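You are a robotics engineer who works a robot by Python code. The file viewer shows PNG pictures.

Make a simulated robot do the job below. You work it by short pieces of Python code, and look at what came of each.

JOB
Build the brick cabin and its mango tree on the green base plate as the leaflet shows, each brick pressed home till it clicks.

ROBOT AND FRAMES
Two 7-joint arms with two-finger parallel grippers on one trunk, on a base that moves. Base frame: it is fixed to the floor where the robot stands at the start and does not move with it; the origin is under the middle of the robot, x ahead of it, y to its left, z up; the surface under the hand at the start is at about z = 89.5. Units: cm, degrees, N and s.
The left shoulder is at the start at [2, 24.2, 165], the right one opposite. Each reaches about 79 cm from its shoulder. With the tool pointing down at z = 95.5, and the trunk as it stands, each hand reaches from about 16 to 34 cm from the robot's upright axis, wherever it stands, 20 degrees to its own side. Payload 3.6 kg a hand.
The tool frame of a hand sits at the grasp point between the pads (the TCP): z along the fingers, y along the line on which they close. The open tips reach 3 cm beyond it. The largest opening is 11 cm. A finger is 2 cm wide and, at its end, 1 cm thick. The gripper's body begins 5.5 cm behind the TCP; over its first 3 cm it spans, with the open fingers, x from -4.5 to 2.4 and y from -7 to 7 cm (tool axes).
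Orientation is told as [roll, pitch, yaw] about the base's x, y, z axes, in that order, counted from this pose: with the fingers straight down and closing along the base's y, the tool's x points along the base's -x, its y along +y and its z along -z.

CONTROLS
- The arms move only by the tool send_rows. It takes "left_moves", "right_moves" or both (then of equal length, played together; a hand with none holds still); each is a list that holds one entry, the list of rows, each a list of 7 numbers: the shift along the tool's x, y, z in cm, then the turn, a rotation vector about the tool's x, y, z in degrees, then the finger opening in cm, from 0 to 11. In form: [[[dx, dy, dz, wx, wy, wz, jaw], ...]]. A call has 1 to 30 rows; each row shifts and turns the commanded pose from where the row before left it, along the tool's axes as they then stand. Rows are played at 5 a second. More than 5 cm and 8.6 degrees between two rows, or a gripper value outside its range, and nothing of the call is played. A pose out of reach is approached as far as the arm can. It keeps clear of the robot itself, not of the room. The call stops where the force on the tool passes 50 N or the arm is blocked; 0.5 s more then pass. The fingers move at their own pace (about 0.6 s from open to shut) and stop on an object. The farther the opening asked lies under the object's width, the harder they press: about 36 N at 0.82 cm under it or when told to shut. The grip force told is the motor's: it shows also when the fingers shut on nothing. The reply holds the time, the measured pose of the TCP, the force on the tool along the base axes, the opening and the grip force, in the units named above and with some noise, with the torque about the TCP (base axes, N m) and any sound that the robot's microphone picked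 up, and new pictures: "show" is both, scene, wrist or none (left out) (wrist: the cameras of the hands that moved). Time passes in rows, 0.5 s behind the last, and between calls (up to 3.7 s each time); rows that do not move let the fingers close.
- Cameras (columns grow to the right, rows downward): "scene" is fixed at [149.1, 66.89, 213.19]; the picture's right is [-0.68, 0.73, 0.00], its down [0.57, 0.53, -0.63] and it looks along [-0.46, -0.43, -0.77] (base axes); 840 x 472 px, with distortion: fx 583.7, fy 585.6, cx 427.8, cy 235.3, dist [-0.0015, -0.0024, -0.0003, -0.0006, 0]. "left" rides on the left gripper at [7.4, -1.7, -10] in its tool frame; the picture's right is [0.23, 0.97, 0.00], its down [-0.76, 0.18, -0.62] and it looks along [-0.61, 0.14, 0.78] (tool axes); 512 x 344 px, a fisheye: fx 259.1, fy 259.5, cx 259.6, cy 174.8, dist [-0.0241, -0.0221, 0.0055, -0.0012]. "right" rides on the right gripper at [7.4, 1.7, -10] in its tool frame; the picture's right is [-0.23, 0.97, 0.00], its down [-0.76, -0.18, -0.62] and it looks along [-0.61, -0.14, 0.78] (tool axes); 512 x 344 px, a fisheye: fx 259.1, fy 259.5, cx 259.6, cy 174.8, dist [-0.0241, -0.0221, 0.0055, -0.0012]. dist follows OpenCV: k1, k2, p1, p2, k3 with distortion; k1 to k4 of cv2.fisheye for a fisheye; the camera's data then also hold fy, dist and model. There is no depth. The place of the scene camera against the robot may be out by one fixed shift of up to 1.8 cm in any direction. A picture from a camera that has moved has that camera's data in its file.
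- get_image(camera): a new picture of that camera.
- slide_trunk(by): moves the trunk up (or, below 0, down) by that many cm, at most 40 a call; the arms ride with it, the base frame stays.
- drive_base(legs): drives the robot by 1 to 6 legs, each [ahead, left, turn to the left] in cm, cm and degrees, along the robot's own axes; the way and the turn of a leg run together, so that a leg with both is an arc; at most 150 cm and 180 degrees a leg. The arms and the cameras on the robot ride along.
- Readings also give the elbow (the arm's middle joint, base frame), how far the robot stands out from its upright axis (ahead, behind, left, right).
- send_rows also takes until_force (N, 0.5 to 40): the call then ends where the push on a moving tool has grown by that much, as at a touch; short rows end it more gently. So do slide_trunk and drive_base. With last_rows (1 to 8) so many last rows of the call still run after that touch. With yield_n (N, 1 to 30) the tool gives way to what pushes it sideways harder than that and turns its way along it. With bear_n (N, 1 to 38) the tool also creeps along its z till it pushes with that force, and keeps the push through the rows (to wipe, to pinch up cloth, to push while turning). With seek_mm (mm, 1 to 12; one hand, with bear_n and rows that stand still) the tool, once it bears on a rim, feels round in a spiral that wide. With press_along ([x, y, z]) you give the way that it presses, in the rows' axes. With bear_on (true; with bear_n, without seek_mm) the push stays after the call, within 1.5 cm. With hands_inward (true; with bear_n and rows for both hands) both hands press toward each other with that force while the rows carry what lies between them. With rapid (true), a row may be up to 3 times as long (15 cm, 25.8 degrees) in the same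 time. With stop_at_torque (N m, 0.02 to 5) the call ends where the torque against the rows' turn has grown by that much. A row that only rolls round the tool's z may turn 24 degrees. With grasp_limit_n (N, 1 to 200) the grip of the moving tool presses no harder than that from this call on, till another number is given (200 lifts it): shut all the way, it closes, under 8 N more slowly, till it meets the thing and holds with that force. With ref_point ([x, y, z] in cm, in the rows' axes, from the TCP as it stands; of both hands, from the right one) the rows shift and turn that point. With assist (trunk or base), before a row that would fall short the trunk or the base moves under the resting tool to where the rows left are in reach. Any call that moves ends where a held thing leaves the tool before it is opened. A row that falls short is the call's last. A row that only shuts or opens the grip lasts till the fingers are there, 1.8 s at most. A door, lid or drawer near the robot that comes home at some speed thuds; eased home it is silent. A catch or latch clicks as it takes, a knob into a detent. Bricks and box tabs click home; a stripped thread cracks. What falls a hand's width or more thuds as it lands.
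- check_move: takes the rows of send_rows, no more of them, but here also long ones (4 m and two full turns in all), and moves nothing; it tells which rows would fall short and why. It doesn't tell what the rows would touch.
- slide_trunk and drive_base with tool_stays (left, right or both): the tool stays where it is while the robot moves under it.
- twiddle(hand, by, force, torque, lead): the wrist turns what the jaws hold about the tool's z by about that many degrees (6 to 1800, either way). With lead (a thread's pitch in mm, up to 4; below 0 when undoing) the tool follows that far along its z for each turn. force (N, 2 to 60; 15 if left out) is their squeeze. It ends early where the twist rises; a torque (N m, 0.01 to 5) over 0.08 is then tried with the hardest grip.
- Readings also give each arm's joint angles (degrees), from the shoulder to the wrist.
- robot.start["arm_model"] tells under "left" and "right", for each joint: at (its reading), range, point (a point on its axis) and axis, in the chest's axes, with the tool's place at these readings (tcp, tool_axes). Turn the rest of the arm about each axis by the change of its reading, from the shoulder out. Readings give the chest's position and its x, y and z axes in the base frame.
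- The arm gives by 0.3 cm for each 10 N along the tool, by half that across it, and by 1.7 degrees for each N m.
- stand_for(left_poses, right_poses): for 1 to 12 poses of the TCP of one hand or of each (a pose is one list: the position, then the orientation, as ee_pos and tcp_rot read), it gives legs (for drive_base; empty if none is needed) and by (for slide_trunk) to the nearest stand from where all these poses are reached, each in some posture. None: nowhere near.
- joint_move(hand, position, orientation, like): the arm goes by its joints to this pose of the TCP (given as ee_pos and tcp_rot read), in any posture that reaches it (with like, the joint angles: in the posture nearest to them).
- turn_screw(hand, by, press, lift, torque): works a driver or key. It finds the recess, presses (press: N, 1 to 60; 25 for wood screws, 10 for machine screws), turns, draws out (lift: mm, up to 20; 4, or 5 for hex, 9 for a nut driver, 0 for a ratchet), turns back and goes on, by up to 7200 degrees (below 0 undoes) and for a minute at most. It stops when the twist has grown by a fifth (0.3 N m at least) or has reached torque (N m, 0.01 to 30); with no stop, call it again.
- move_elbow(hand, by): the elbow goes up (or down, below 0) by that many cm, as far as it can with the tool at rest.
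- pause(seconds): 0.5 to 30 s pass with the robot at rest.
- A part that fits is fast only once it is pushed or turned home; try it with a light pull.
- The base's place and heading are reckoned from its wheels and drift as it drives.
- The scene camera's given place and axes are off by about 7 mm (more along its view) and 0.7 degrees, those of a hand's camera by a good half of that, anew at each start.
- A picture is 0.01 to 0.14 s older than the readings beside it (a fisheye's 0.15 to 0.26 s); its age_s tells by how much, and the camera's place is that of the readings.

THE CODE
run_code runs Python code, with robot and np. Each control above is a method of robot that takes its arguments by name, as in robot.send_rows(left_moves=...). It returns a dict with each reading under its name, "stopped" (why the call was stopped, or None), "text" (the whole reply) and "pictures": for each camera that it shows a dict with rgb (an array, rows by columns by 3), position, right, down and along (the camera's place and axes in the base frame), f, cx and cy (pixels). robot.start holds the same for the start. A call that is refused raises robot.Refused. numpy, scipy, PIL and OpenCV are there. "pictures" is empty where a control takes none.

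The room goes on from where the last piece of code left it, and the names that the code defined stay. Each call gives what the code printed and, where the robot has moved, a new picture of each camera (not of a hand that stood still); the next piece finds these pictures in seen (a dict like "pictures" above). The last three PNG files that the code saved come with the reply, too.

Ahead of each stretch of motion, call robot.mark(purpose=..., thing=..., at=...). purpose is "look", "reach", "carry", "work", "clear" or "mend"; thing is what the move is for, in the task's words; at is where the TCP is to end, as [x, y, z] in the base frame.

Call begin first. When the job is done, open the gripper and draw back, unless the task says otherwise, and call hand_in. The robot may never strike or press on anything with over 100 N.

Request:
begin()

```text
The code runs in /workdir/runs/start0.
clock: 0.0
left_ee_pos: [38.66, 14.07, 120.87]
left_tcp_rot: [0.1, 0.0, 0.0]
left_force: [0.0, 0.0, -0.4]
left_moment: [-0.03, -0.02, 0.0]
left_finger_gap: 11.01
left_grip_force: 0.1
left_joint angles: [11.7, -3.7, -14.5, 92.9, 48.5, -133.2, 63.9]
left_elbow: [11.24, 21.27, 135.06]
right_ee_pos: [35.17, -21.48, 117.34]
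right_tcp_rot: [0.0, 0.0, 0.0]
right_force: [0.3, 0.2, 1.0]
right_moment: [0.01, -0.02, -0.01]
right_finger_gap: 11.0
right_grip_force: 0.1
right_joint angles: [3.5, 5.7, -10.5, 97.8, 50.1, -124.8, 55.0]
right_elbow: [6.67, -27.02, 134.03]
trunk travel left (down, up): [-76.3, 0.0]
robot x, y, heading: [-0.15, 0.1, -0.4]
stands out: [44.4, 28.7, 29.8, 32.3]
chest position: [-0.03, 0.01, 164.93]
chest axes: [[1.0, 0.0, 0.0007], [0.0, 1.0, 0.0], [-0.0007, 0.0, 1.0]]
at 0 s; pictures: scene, right, left
```

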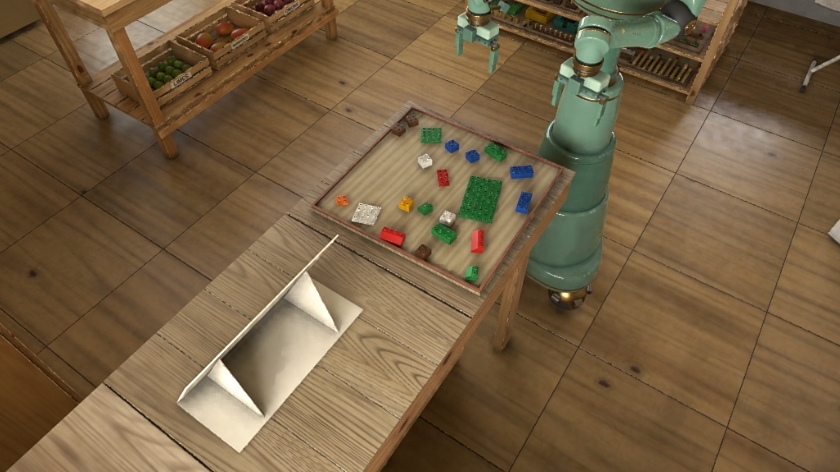

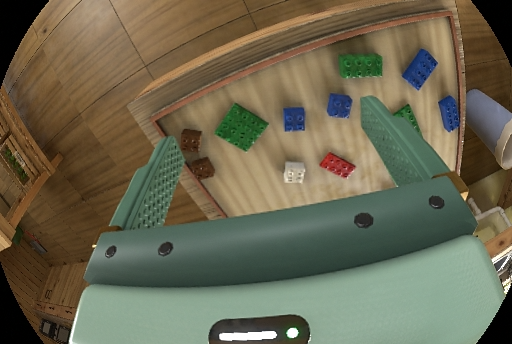

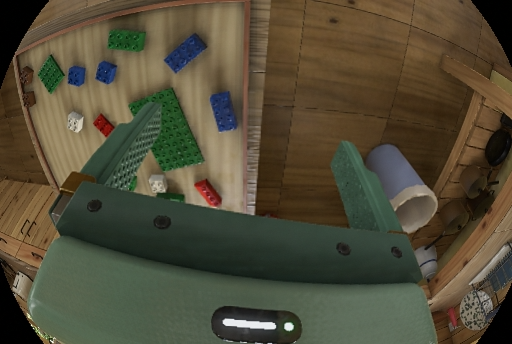

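```python
import numpy as np, cv2, json
from PIL import Image
s=robot.start
print(s.keys())
for k,v in s.items():
    if k not in('pictures','text'): print(k,v)
for k,p in s['pictures'].items():
    print(k,{a:(b if a!='rgb' else b.shape) for a,b in p.items()})
def up(p,name,box=None,f=3):
    im=Image.fromarray(p['rgb'] if isinstance(p,dict) else p)
    if box: im=im.crop(box)
    im=im.resize((int(im.width*f),int(im.height*f)),Image.BICUBIC); im.save(name)
up(s['pictures']['scene'],'a.png',(300,90,590,310),5)
up(s['pictures']['left'],'b.png',None,3)
up(s['pictures']['right'],'c.png',None,3)
```

```text
dict_keys(['stopped', 'text', 'clock', 'left_ee_pos', 'left_tcp_rot', 'left_force', 'left_moment', 'left_finger_gap', 'left_grip_force', 'left_joint angles', 'left_elbow', 'right_ee_pos', 'right_tcp_rot', 'right_force', 'right_moment', 'right_finger_gap', 'right_grip_force', 'right_joint angles', 'right_elbow', 'trunk travel left (down, up)', 'robot x, y, heading', 'stands out', 'chest position', 'chest axes', 'pictures', 'arm_model'])
stopped None
clock 0.0
left_ee_pos [38.66, 14.07, 120.87]
left_tcp_rot [0.1, 0.0, 0.0]
left_force [0.0, 0.0, -0.4]
left_moment [-0.03, -0.02, 0.0]
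left_finger_gap 11.01
left_grip_force 0.1
left_joint angles [11.7, -3.7, -14.5, 92.9, 48.5, -133.2, 63.9]
left_elbow [11.24, 21.27, 135.06]
right_ee_pos [35.17, -21.48, 117.34]
right_tcp_rot [0.0, 0.0, 0.0]
right_force [0.3, 0.2, 1.0]
right_moment [0.01, -0.02, -0.01]
right_finger_gap 11.0
right_grip_force 0.1
right_joint angles [3.5, 5.7, -10.5, 97.8, 50.1, -124.8, 55.0]
right_elbow [6.67, -27.02, 134.03]
trunk travel left (down, up) [-76.3, 0.0]
robot x, y, heading [-0.15, 0.1, -0.4]
stands out [44.4, 28.7, 29.8, 32.3]
chest position [-0.03, 0.01, 164.93]
chest axes [[1.0, 0.0, 0.0007], [0.0, 1.0, 0.0], [-0.0007, 0.0, 1.0]]
arm_model {'left': {'at': [11.68, -3.7, -14.55, 92.94, 48.5, -133.16, 63.94], 'range': [[-66.0, 170.0], [-23.0, 147.0], [-147.0, 147.0], [2.0, 144.0], [-164.0, 164.0], [-164.0, 164.0], [-172.0, 172.0]], 'point': [[1.95, 17.37, 0.03], [1.95, 24.18, 0.02], [3.85, 23.57, -9.12], [11.02, 21.43, -29.85], [20.35, 18.93, -30.24], [38.62, 14.09, -25.11], [38.61, 14.09, -30.61]], 'axis': [[0.0, -1.0, 0.0], [0.9792, 0.0, 0.2027], [-0.2023, 0.0646, 0.9772], [-0.2587, -0.9659, 0.0103], [-0.9329, 0.247, -0.262], [-0.7775, -0.3805, 0.5007], [0.0007, -0.0001, 1.0]], 'slides': [False, False, False, False, False, False, False], 'tcp': [38.6, 14.09, -44.11], 'tool_axes': [[-1.0, 0.0, 0.0007], [0.0, 1.0, 0.0001], [-0.0007, 0.0001, -1.0]]}, 'right': {'at': [3.48, 5.73, -10.46, 97.82, 50.07, -124.76, 54.99], 'range': [[-66.0, 170.0], [-23.0, 147.0], [-147.0, 147.0], [2.0, 144.0], [-164.0, 164.0], [-164.0, 164.0], [-172.0, 172.0]], 'point': [[1.95, -17.36, 0.03], [1.95, -24.16, 0.03], [2.52, -25.1, -9.27], [6.72, -26.75, -30.84], [16.18, -25.19, -32.06], [35.08, -21.42, -28.6], [35.08, -21.42, -34.1]], 'axis': [[0.0, -1.0, 0.0], [-0.9981, 0.0, -0.0611], [0.0608, -0.0998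, -0.9931], [0.1753, -0.9785, 0.1091], [0.9653, 0.1926, 0.1766], [0.7089, -0.4968, -0.5006], [-0.0007, -0.0001, -1.0]], 'slides': [False, False, False, False, False, False, False], 'tcp': [35.07, -21.42, -47.6], 'tool_axes': [[-1.0, -0.0001, 0.0008], [-0.0001, 1.0, -0.0001], [-0.0007, -0.0001, -1.0]]}}
scene {'position': array([149.1 ,  66.89, 213.19]), 'right': array([-0.6799,  0.7333,  0.    ]), 'down': array([ 0.5673,  0.526 , -0.6336]), 'along': array([-0.4646, -0.4308, -0.7736]), 'f': 583.7, 'cx': 427.8, 'cy': 235.3, 'fy': 585.6, 'dist': array([-0.0015, -0.0024, -0.0003, -0.0006,  0.    ]), 'model': 'radial', 'age_s': 0.018, 'rgb': (472, 840, 3)}
right {'position': array([ 27.91, -19.72, 127.28]), 'right': array([2.277e-01, 9.738e-01, 7.000e-04]), 'down': array([ 0.7622, -0.1787,  0.6222]), 'along': array([ 0.606 , -0.1412, -0.7828]), 'f': 259.1, 'cx': 259.6, 'cy': 174.8, 'fy': 259.5, 'dist': array([-0.0241, -0.0221,  0.0055, -0.0012]), 'model': 'fisheye', 'age_s': 0.247, 'rgb': (344, 512, 3)}
left {'position': array([ 31.32,  12.33, 130.93]), 'right': array([-2.279e-01,  9.736e-01,  4.000e-04]), 'down': array([0.761 , 0.1779, 0.6239]), 'along': array([ 0.6075,  0.1426, -0.7815]), 'f': 259.1, 'cx': 259.6, 'cy': 174.8, 'fy': 259.5, 'dist': array([-0.0241, -0.0221,  0.0055, -0.0012]), 'model': 'fisheye', 'age_s': 0.171, 'rgb': (344, 512, 3)}
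at 0 s; pictures: a.png, b.png, c.png
```

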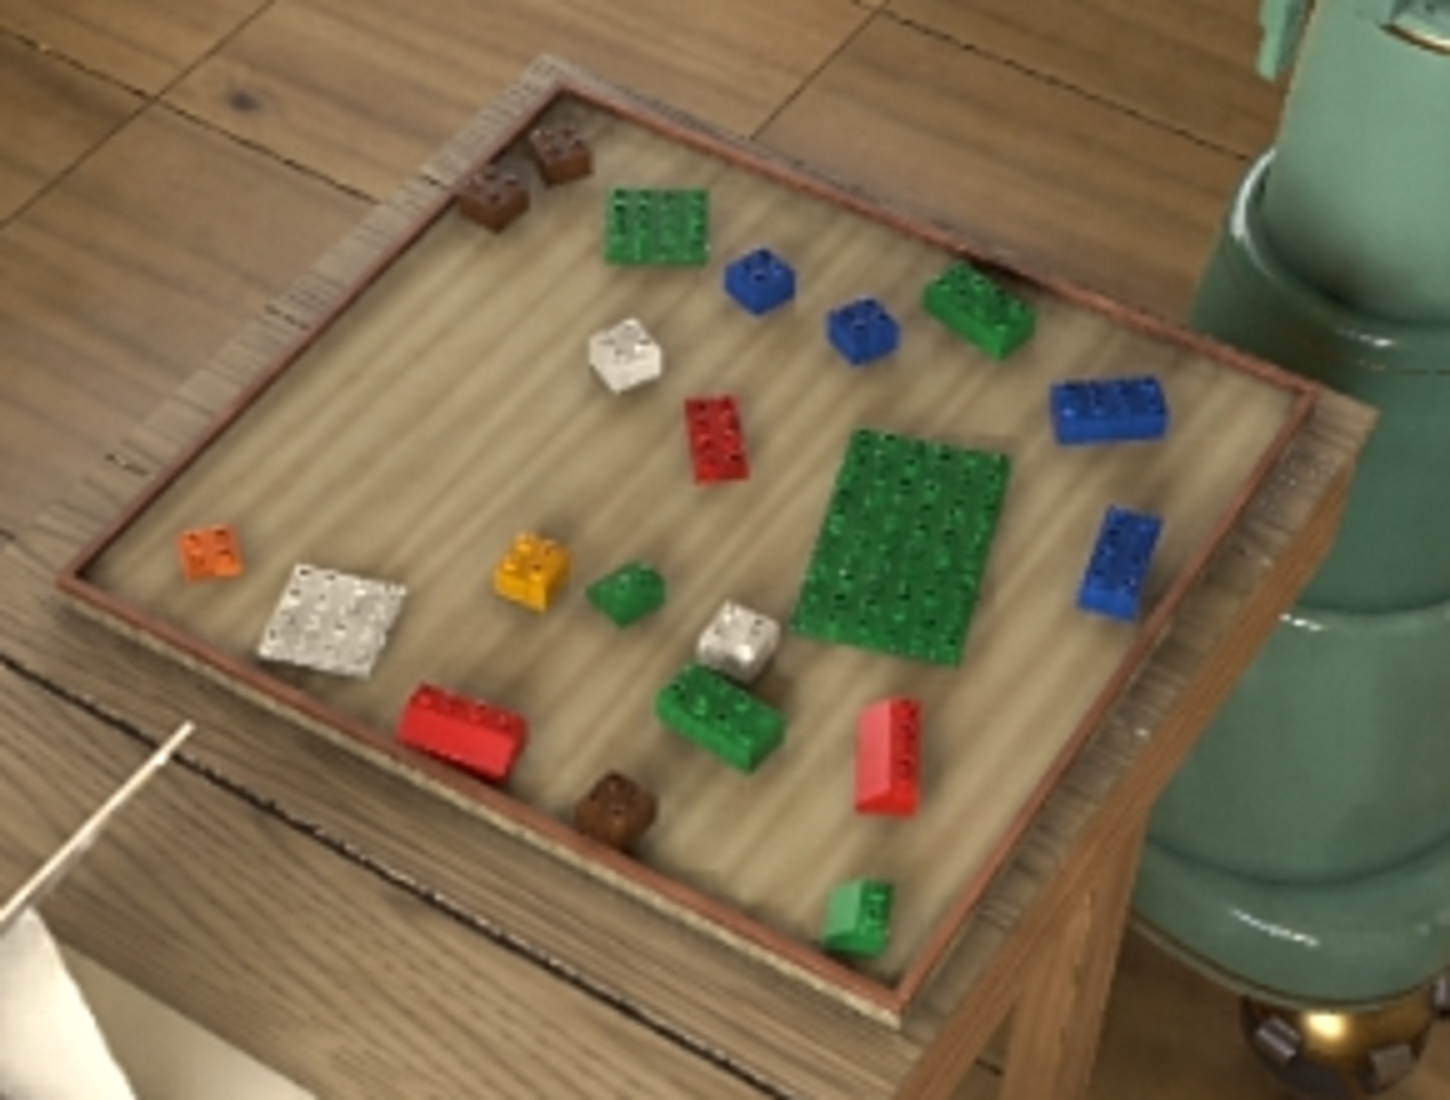

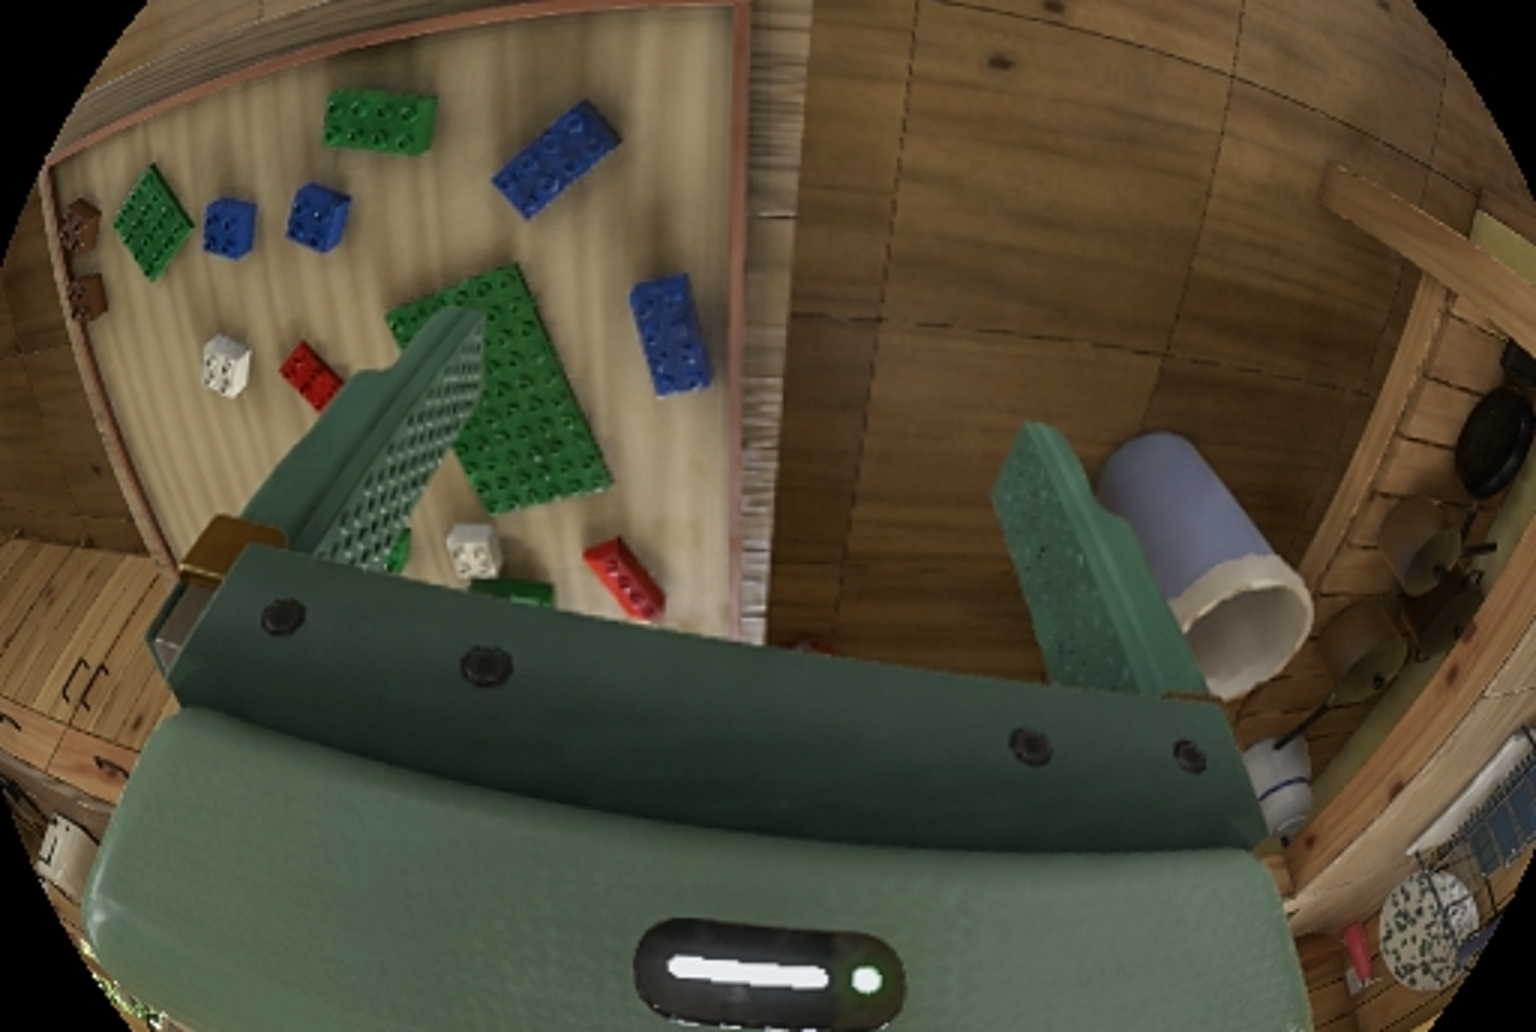

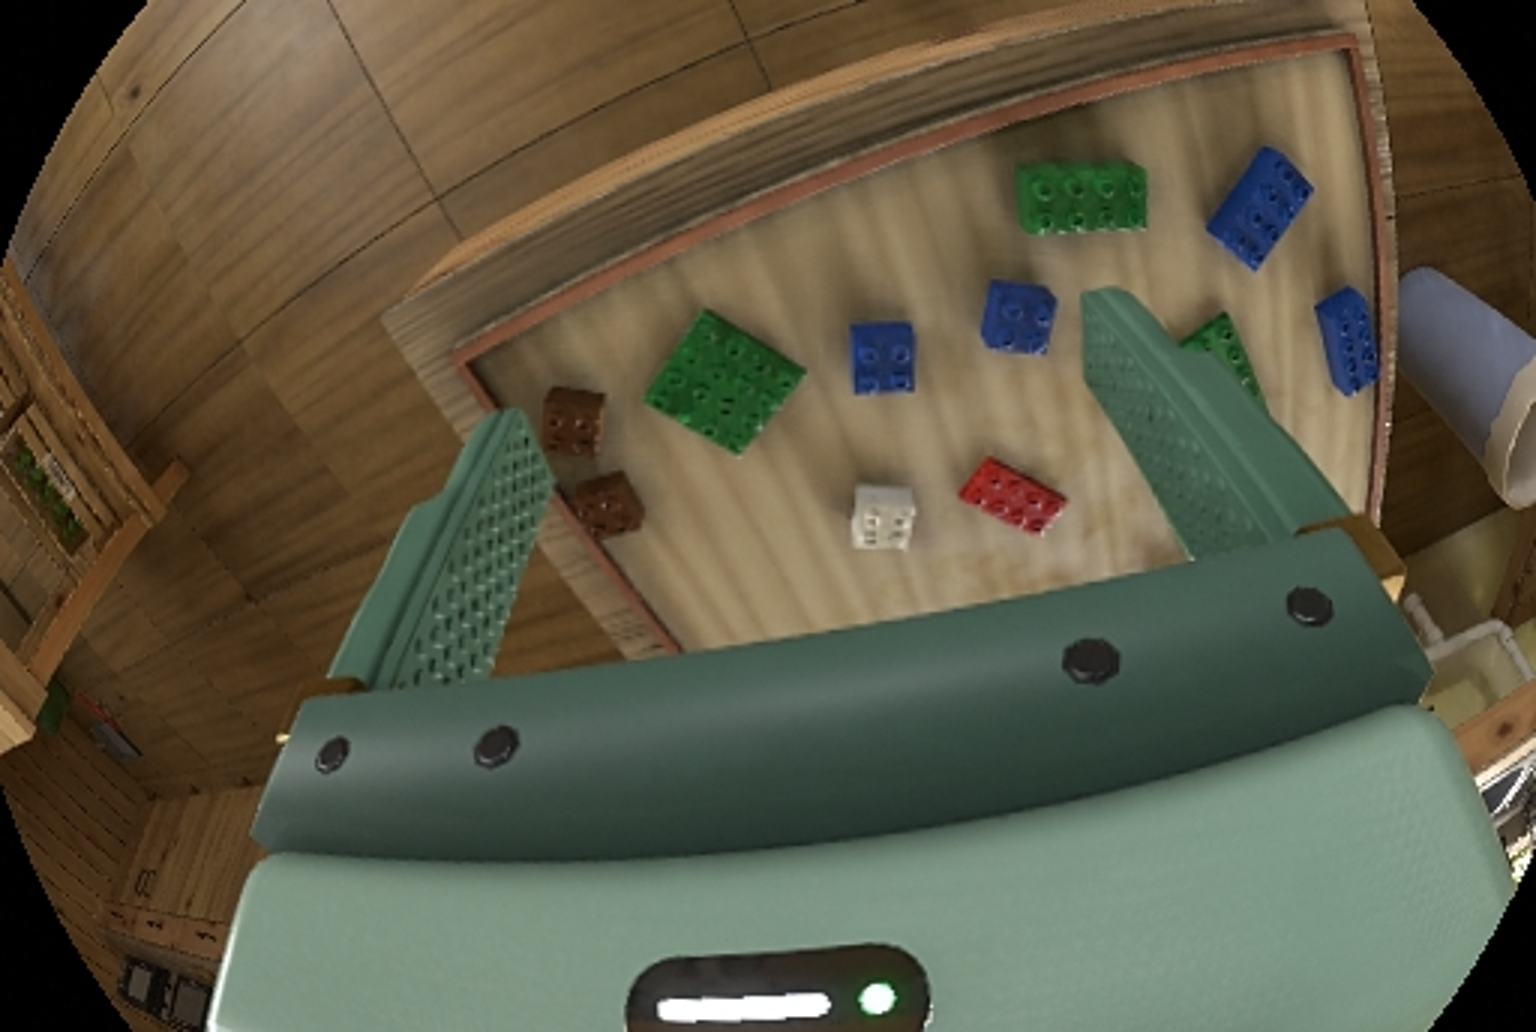

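```python
from scipy.spatial.transform import Rotation as Rot
from scipy.optimize import least_squares
def KD(p): return np.array([[p['f'],0,p['cx']],[0,p['fy'],p['cy']],[0,0,1.]]),np.array(p['dist'],float)
def camR(p):
    M=np.array([p['right'],p['down'],p['along']],float).T
    u,_,vt=np.linalg.svd(M); return u@vt
def rays(p,uv):
    K,D=KD(p); uv=np.array(uv,float).reshape(-1,1,2)
    n=(cv2.fisheye.undistortPoints(uv,K,D) if p['model']=='fisheye' else cv2.undistortPoints(uv,K,D)).reshape(-1,2)
    d=np.c_[n,np.ones(len(n))]@camR(p).T
    return d/np.linalg.norm(d,axis=1)[:,None]
def onz(p,uv,z):
    d=rays(p,uv); o=np.array(p['position']); return o+d*((z-o[2])/d[:,2])[:,None]
def proj(p,X):
    X=np.array(X,float).reshape(-1,3); c=(X-np.array(p['position']))@camR(p); K,D=KD(p)
    if p['model']=='fisheye':
        r=np.hypot(c[:,0],c[:,1])+1e-12; th=np.arctan2(r,c[:,2])
        td=th*(1+D[0]*th**2+D[1]*th**4+D[2]*th**6+D[3]*th**8)
        return np.c_[K[0,0]*td*c[:,0]/r+K[0,2],K[1,1]*td*c[:,1]/r+K[1,2]]
    return cv2.projectPoints(c,np.zeros(3),np.zeros(3),K,D)[0].reshape(-1,2)
def tri(obs):
    A=np.zeros((3,3));b=np.zeros(3)
    for p,uv in obs:
        d=rays(p,uv)[0];M=np.eye(3)-np.outer(d,d);A+=M;b+=M@np.array(p['position'])
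    X=np.linalg.solve(A,b); return X,[np.round(proj(p,X)[0]-uv,1) for p,uv in obs]
np.set_printoptions(precision=2,suppress=True,linewidth=160)
S0,L0,R0=[s['pictures'][k] for k in('scene','left','right')]
sc=lambda u,v:(300+u/5-.4,90+v/5-.4)
t3=lambda u,v:(u/3-1/3,v/3-1/3)
print(tri([(S0,sc(1314,392)),(L0,t3(745,3)),(R0,t3(1354,38))]))
print(tri([(S0,sc(562,88)),(L0,t3(46,165)),(R0,t3(456,355))]))
print(tri([(L0,t3(745,3)),(R0,t3(1354,38))]))
print(tri([(L0,t3(46,165)),(R0,t3(456,355))]))
print(tri([(L0,t3(516,263)),(R0,t3(1224,311))]))
print(tri([(S0,sc(1010,455)),(L0,t3(516,263)),(R0,t3(1224,311))]))
print('tray',onz(S0,[sc(1314,392),sc(562,88),sc(60,580),sc(900,1003)],91))
print('plate',onz(S0,[sc(1010,455),sc(853,428),sc(793,628),sc(958,660)],90))
print('stand',onz(S0,[(362,310),(240,450),(178,403),(300,268)],89))
for z in (100,105,110,115,120): print(z,onz(S0,[(337,237),(180,402)],z))
up(S0,'a.png',(150,210,390,470),5)
```

```text
(array([30.71, 10.92, 92.02]), [array([-1.4,  0.1]), array([ 2.7, -3.8]), array([0.9, 2.5])])
(array([ 40.68, -40.43,  91.92]), [array([0.5, 1.6]), array([-1.1, -2.2]), array([0.4, 3.4])])
(array([30.82, 10.72, 92.02]), [array([ 1.1, -3.3]), array([0.1, 3.1])])
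(array([ 41.01, -41.03,  90.85]), [array([ 0.6, -2.2]), array([0.4, 3.1])])
(array([47.03,  1.29, 91.31]), [array([ 0.7, -2.2]), array([0.1, 2.3])])
(array([46.77,  1.22, 91.83]), [array([-0.2,  0.5]), array([-0.5, -2.7]), array([1.2, 2.2])])
tray [[ 29.37  10.73  91.  ]
 [ 39.37 -41.95  91.  ]
 [ 90.09 -32.54  91.  ]
 [ 79.9   20.48  91.  ]]
plate [[45.02  0.13 90.  ]
 [49.62 -8.13 90.  ]
 [63.98 -0.39 90.  ]
 [59.52  7.89 90.  ]]
stand [[103.23   2.02  89.  ]
 [144.43   8.41  89.  ]
 [147.65 -10.32  89.  ]
 [105.49 -19.37  89.  ]]
100 [[ 96.96 -12.41 100.  ]
 [147.39  -3.37 100.  ]]
105 [[ 99.26  -8.91 105.  ]
 [147.46  -0.27 105.  ]]
110 [[101.56  -5.41 110.  ]
 [147.54   2.83 110.  ]]
115 [[103.87  -1.9  115.  ]
 [147.61   5.94 115.  ]]
120 [[106.17   1.6  120.  ]
 [147.69   9.04 120.  ]]
at 0 s; pictures: a.png
```

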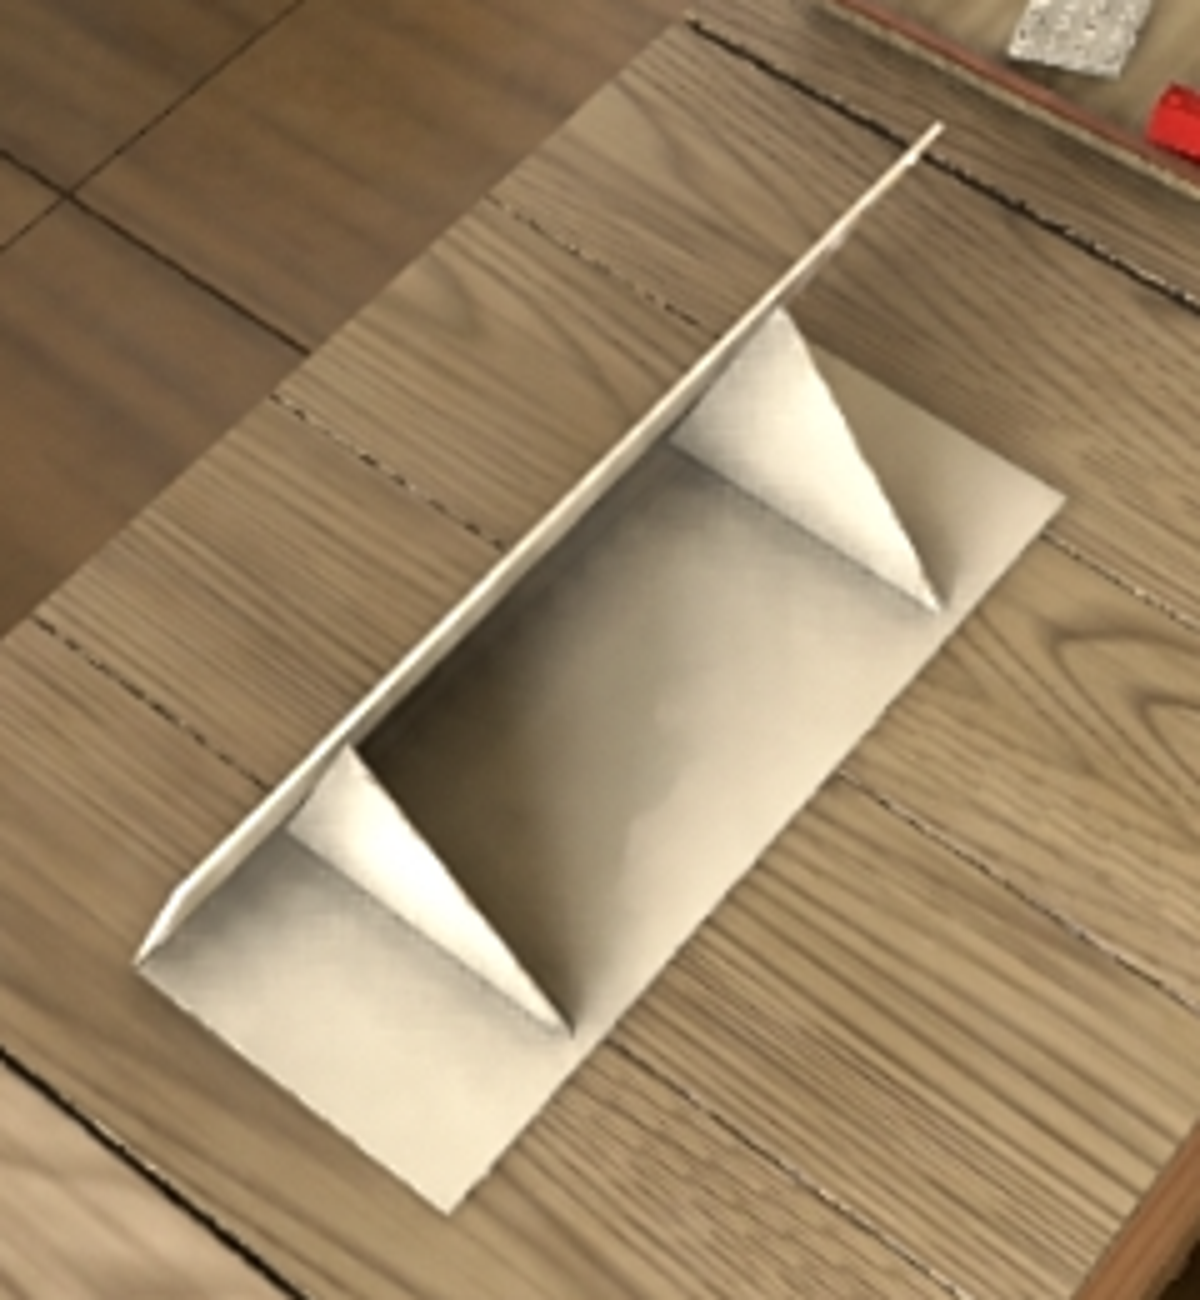

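```python
print('fruit stand legs',onz(S0,[(172,158),(103,118),(332,40)],0))
print('cabinet?',onz(S0,[(0,330),(75,400)],0),onz(S0,[(0,330),(75,400)],80))
print('table corners',onz(S0,[sc(1378,410),sc(545,55),(287,213),(105,385),(368,470),(0,472)],89))
print('table leg',onz(S0,[(502,350)],0))
print('robot base',onz(S0,[(565,305),(528,268),(602,268)],0),onz(S0,[(565,290),(528,262),(602,262)],15))
# top view of the floor
def ortho(p,x0,x1,y0,y1,z,k):
    xs=np.arange(x1,x0,-1/k); ys=np.arange(y1,y0,-1/k)
    Y,X=np.meshgrid(ys,xs); P=np.c_[X.ravel(),Y.ravel(),np.full(X.size,z)]
    uv=proj(p,P).astype(np.float32).reshape(X.shape+(2,))
    return cv2.remap(p['rgb'],uv[...,0],uv[...,1],cv2.INTER_CUBIC)
Image.fromarray(ortho(S0,-80,200,-220,100,0,3)).save('a.png')
Image.fromarray(ortho(S0,20,100,-50,30,91,14)).save('b.png')
for P in ([55,0,94],[65,0,94],[75,0,94],[85,0,94]):
    r=robot.stand_for(left_poses=[P+[0,0,0]]); print(P,r)
```

```text
fruit stand legs [[  74.45 -186.88    0.  ]
 [  83.18 -244.27    0.  ]
 [ -56.46 -208.5     0.  ]]
cabinet? [[ 179.7  -147.98    0.  ]
 [ 172.86  -95.68    0.  ]] [[168.22 -67.35  80.  ]
 [163.94 -34.68  80.  ]]
table corners [[ 26.07  13.54  89.  ]
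 [ 35.82 -47.01  89.  ]
 [ 95.7  -37.11  89.  ]
 [156.6  -26.24  89.  ]
 [128.86  31.25  89.  ]
 [180.92 -24.21  89.  ]]
table leg [[44.63 11.22  0.  ]]
robot base [[  9.26  17.76   0.  ]
 [  4.25  -5.7    0.  ]
 [-18.48  18.83   0.  ]] [[13.1  17.11 15.  ]
 [11.92 -2.47 15.  ]
 [-9.39 20.52 15.  ]]
[55, 0, 94] {'stopped': None, 'text': 'legs: [[7.5, -7.5, 0.0]]\nby: -40.0', 'legs': [[7.5, -7.5, 0.0]], 'by': -40.0, 'pictures': {}}
[65, 0, 94] {'stopped': None, 'text': 'legs: [[15.0, -15.0, 0.0]]\nby: -40.0', 'legs': [[15.0, -15.0, 0.0]], 'by': -40.0, 'pictures': {}}
[75, 0, 94] {'stopped': None, 'text': 'legs: [[22.5, -22.5, 0.0]]\nby: -40.0', 'legs': [[22.5, -22.5, 0.0]], 'by': -40.0, 'pictures': {}}
[85, 0, 94] {'stopped': None, 'text': 'legs: [[22.5, -22.5, 0.0], [0.0, 0.0, -30.0]]\nby: -40.0', 'legs': [[22.5, -22.5, 0.0], [0.0, 0.0, -30.0]], 'by': -40.0, 'pictures': {}}
at 0 s; pictures: scene, a.png, b.png
```

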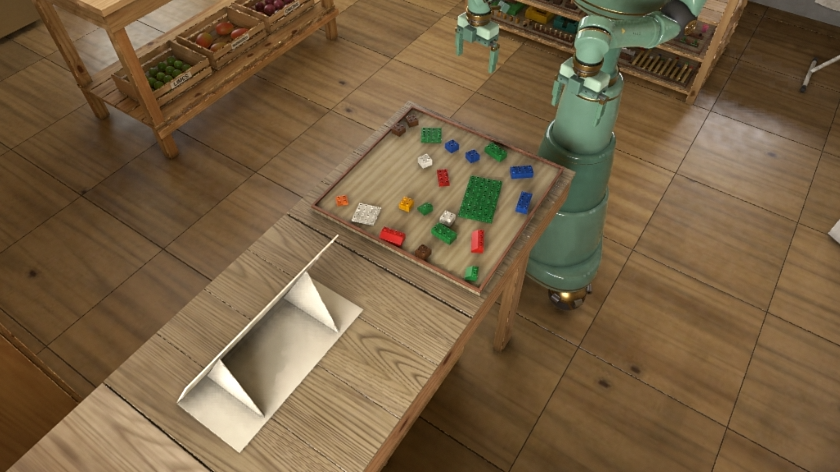

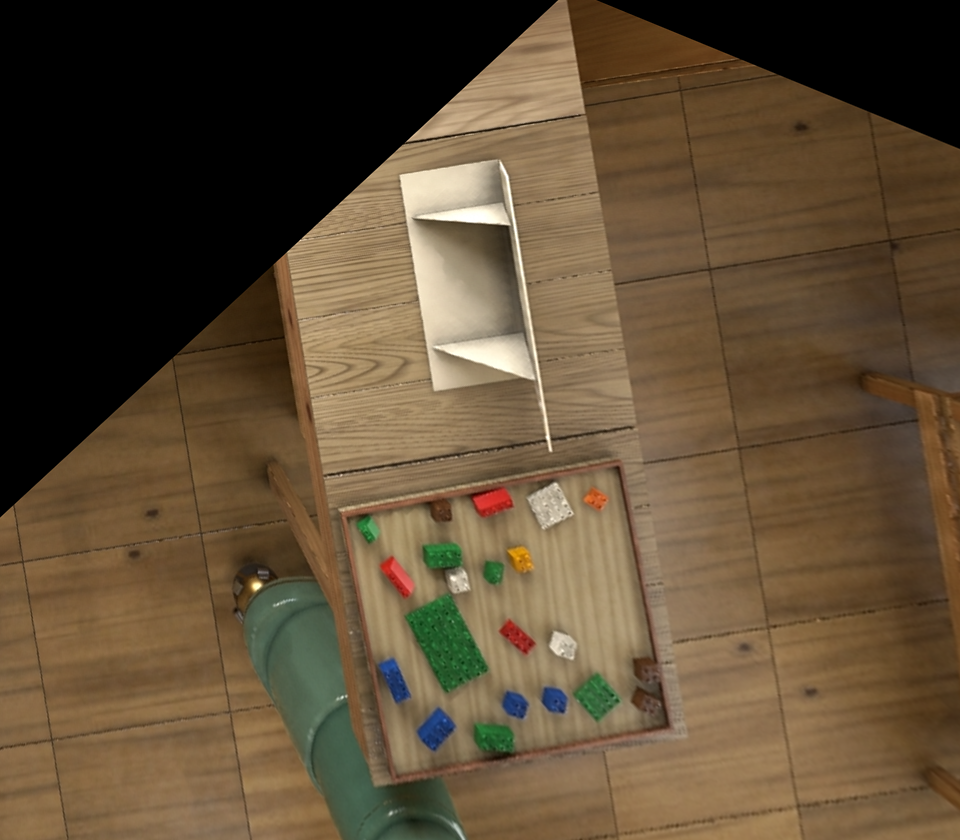

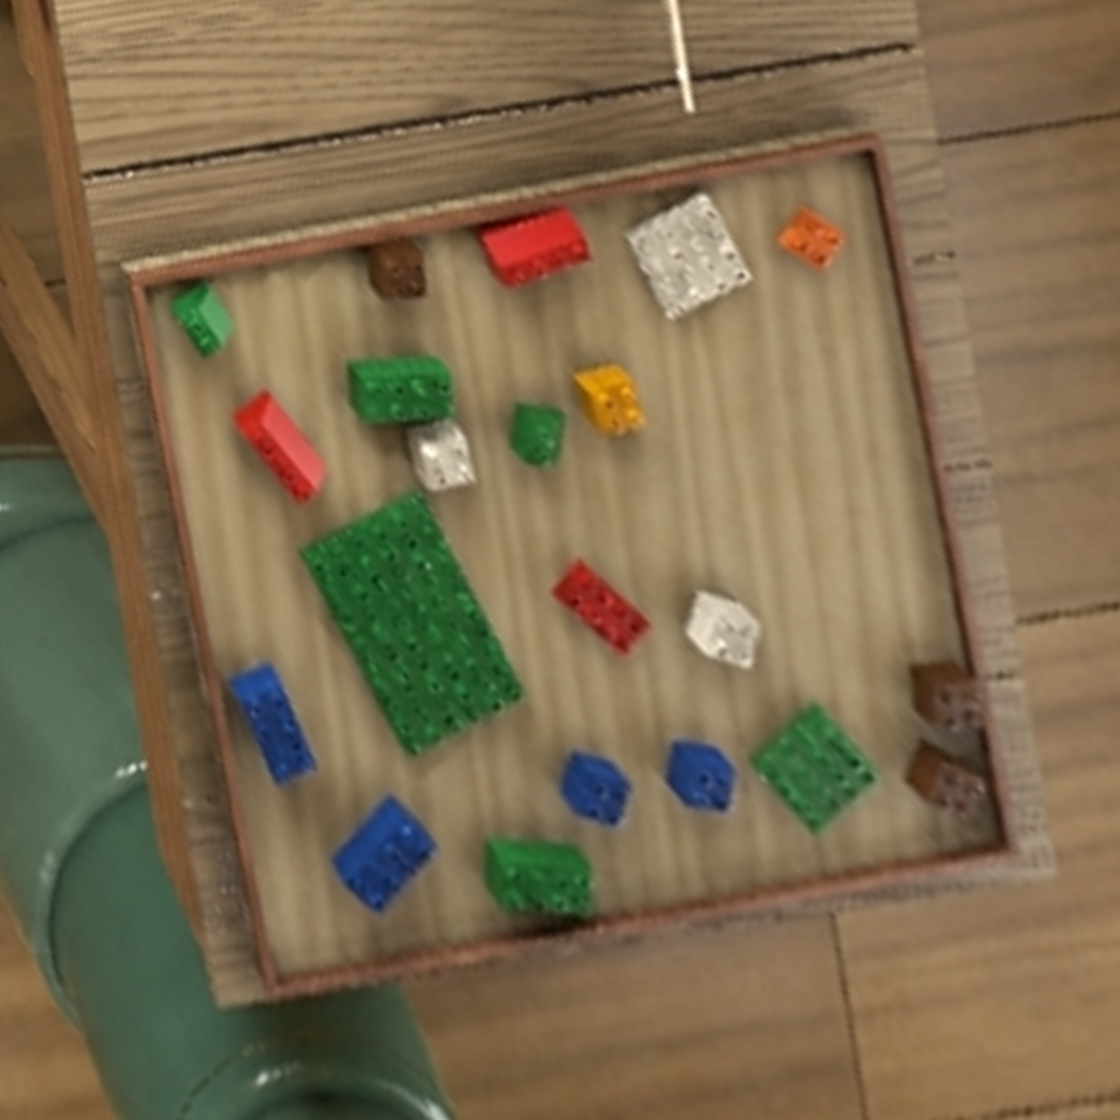

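```python
F0=np.diag([-1.,1,-1])
def Rof(rpy): return Rot.from_euler('xyz',rpy,degrees=True).as_matrix()@F0
def rpyof(R): return Rot.from_matrix(R@F0).as_euler('xyz',degrees=True)
def Rz(a): return Rot.from_euler('z',a,degrees=True).as_matrix()
def r2(a): a=np.radians(a); return np.array([[np.cos(a),-np.sin(a)],[np.sin(a),np.cos(a)]])
ST=dict(s); LOG=[]
def upd(r):
    for k,v in r.items():
        if k not in('pictures',): ST[k]=v
    LOG.append(r); return r
def pose(h): return np.array(ST[h+'_ee_pos'],float),Rof(ST[h+'_tcp_rot'])
def legs_for(ws):
    cur=np.array(ST['robot x, y, heading'],float); out=[]
    for w in ws:
        th=w[2]-cur[2]; d=r2(-cur[2]-th/2)@(np.array(w[:2])-cur[:2])
        if abs(th)>1e-3: d*=np.radians(th/2)/np.sin(np.radians(th/2))
        out.append([float(d[0]),float(d[1]),float(th)]); cur=np.array(w,float)
    return out
lg=legs_for([(3,-50,10),(42,-80,70),(103,-66,80)]); print(lg)
robot.mark(purpose='look',thing='the leaflet',at=[130,-35,117])
r=upd(robot.drive_base(legs=lg)); print(r['text'])
```

```text
[[-1.0547548251891936, -50.25684209996218, 10.4], [11.092026408638503, -50.31789476958574, 60.0], [29.348158973444608, -55.36825758377767, 10.0]]
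clock: 10.5
left_ee_pos: [93.03, -22.64, 120.83]
left_tcp_rot: [0.0, 0.0, 81.1]
left_force: [-0.9, 0.3, -0.2]
left_moment: [0.0, -0.02, -0.01]
left_finger_gap: 11.01
left_grip_force: 0.1
left_joint angles: [11.7, -3.7, -14.5, 93.0, 48.5, -133.2, 64.0]
left_elbow: [81.61, -48.78, 134.87]
right_ee_pos: [127.66, -31.52, 117.33]
right_tcp_rot: [-0.1, 0.1, 81.2]
right_force: [-0.3, 1.2, -0.3]
right_moment: [-0.02, 0.03, -0.01]
right_finger_gap: 11.0
right_grip_force: 0.0
right_joint angles: [3.5, 5.7, -10.5, 97.7, 50.1, -124.8, 55.0]
right_elbow: [128.62, -60.35, 134.1]
trunk travel left (down, up): [-76.3, 0.0]
robot x, y, heading: [101.12, -63.03, 81.6]
stands out: [44.3, 31.8, 30.0, 32.2]
chest position: [100.99, -63.09, 164.85]
chest axes: [[0.1536, 0.9881, 0.0013], [-0.9881, 0.1536, -0.0009], [-0.0011, -0.0011, 1.0]]
cut short: leg 2
at 10 s; pictures: scene, right, left
```

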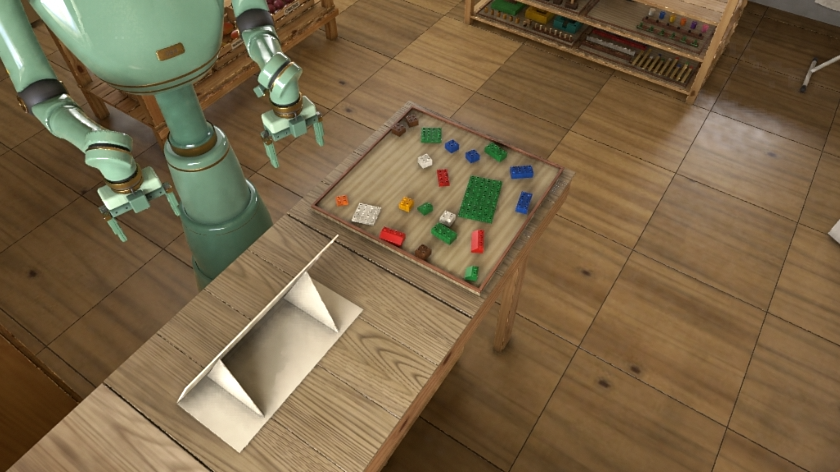

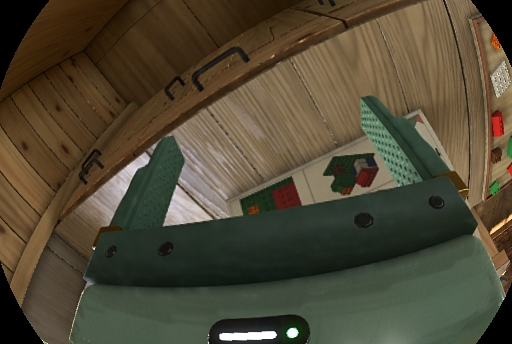

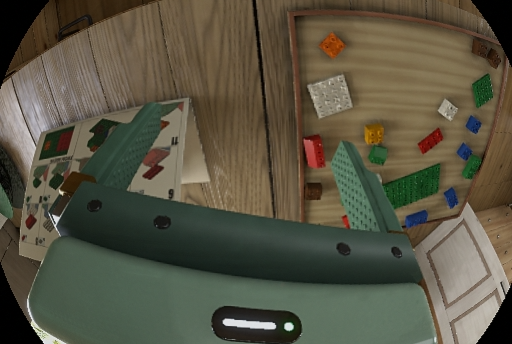

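```python
print(r['stopped'],[k for k in r if k not in s])
S1,L1,R1=[seen[k] for k in('scene','left','right')]
A=tri([(L1,(189,98)),(R1,(420,110))]);B=tri([(L1,(40,133)),(R1,(228,200))]);print(A,B)
print(tri([(L1,(20,258)),(S1,(185,388))]))
from scipy.spatial.transform import Slerp
def rows_to(h,wps,step=4.0,astep=7.5,start=None,ease=True):
    """wps: list of (pos,R,jaw[,nmin]); returns rows along straight legs"""
    p,R=start if start is not None else pose(h); rows=[]; j0=JAW[h]
    for w in wps:
        P,Q,j=np.array(w[0],float),w[1],w[2]
        rv=Rot.from_matrix(R.T@Q).as_rotvec(degrees=True)
        n=int(max(np.ceil(np.linalg.norm(P-p)/step-1e-6),np.ceil(np.linalg.norm(rv)/astep-1e-6),w[3] if len(w)>3 else 1))
        d=(P-p)/n; dR=Rot.from_rotvec(rv/n,degrees=True).as_matrix()
        for i in range(n):
            rows.append([*map(float,R.T@d),*map(float,rv/n),float(j)]); R=R@dR
        p=P
    return rows
JAW={'left':11,'right':11}
CAMT={'left':(np.array([7.4,-1.7,-10]),np.array([[0.228,0.9737,0],[-0.761,0.178,-0.624],[-0.6075,0.1424,0.7814]]).T),
      'right':(np.array([7.4,1.7,-10]),np.array([[-0.228,0.9737,0],[-0.761,-0.178,-0.624],[-0.6075,-0.1424,0.7814]]).T)}
def look_pose(h,cam,target,upang=14):
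    # camera at cam, target seen upang deg above the picture centre, picture upside down
    d=np.array(target,float)-cam; d/=np.linalg.norm(d)
    rt=np.cross([0,0,1.],d); rt/=np.linalg.norm(rt); dn=np.cross(d,rt)
    C=np.array([rt,dn,d]).T@Rot.from_euler('x',-upang,degrees=True).as_matrix()
    u,_,vt=np.linalg.svd(CAMT[h][1]); R=C@(u@vt).T
    return np.array(cam)-R@CAMT[h][0],R
P,Q=look_pose('right',np.array([129,-32,119.]),[125,-5,102]); print(P,rpyof(Q))
rows=rows_to('right',[(P,Q,11)]); print(len(rows)); print(robot.check_move(right_moves=[rows])['text'])
up(L1['rgb'][::-1,::-1].copy(),'a.png',(300,70,512,260),5)
```

```text
None ['cut short']
(array([104.27, -14.22,  90.77]), [array([ 0.3, -0.9]), array([0. , 0.9])]) (array([144.38,  -7.51,  90.73]), [array([ 0.3, -0.9]), array([0. , 1.1])])
(array([144.34,   7.21, 116.65]), [array([-7.1, -2.4]), array([12.2,  1.8])])
[127.23 -20.28 114.85] [ -8.57 -32.49 114.11]
7
every row is in reach
at 10 s; pictures: scene, a.png
```

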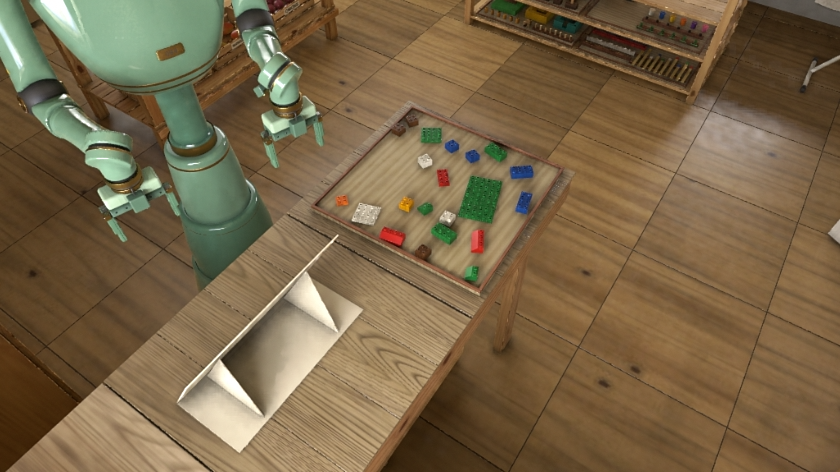

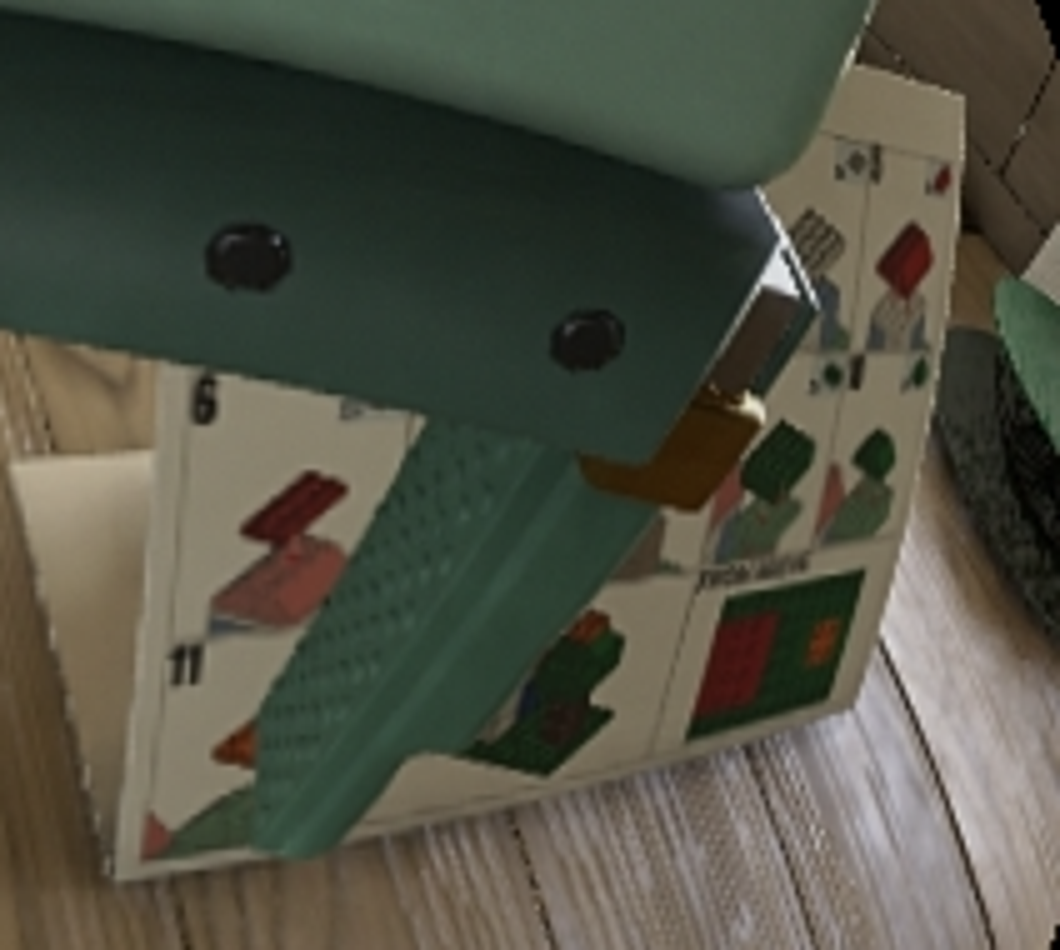

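```python
def go(h,wps,show='none',step=4.0,astep=7.5,pr=True,**kw):
    rows=rows_to(h,wps,step,astep)
    r=upd(robot.send_rows(**{h+'_moves':[rows]},show=show,**kw)); JAW[h]=rows[-1][6]
    if pr: brief(h,r)
    return r
def brief(h,r):
    extra={k:v for k,v in r.items() if k not in s}
    print('t',r['clock'],'pos',r[h+'_ee_pos'],'rot',r[h+'_tcp_rot'],'F',r[h+'_force'],'M',r[h+'_moment'],'gap',r[h+'_finger_gap'],'grip',r[h+'_grip_force'],'elb',r[h+'_elbow'],'stop',r['stopped'],extra)
P,Q=look_pose('right',np.array([127.5,-30,116.]),[123.3,-4.5,104],upang=15); print(P,rpyof(Q))
print(robot.check_move(right_moves=[rows_to('right',[(P,Q,11)])])['text'])
robot.mark(purpose='look',thing='the leaflet',at=P.tolist())
r=go('right',[(P,Q,11)])
def grab(c,n=1):
    ps=[robot.get_image(camera=c)['pictures'][c] for i in range(n)]
    p=dict(ps[-1]); p['rgb']=np.clip(np.mean([q['rgb'].astype(float) for q in ps],0)+.5,0,255).astype(np.uint8); return p
LF1=grab('right',4)
up(LF1['rgb'][::-1,::-1].copy(),'a.png',None,3)
```

```text
[125.47 -17.86 113.54] [-11.39 -40.17 116.71]
every row is in reach
t 12.3 pos [125.45, -17.76, 113.58] rot [-11.5, -40.3, 116.7] F [0.2, -0.4, 0.4] M [-0.03, -0.01, -0.01] gap 11.0 grip 0.1 elb [134.39, -57.1, 136.08] stop None {"right joints allow a turn about the tool's z of": [80.0, -300.0]}
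at 12 s; pictures: scene, right, a.png
```

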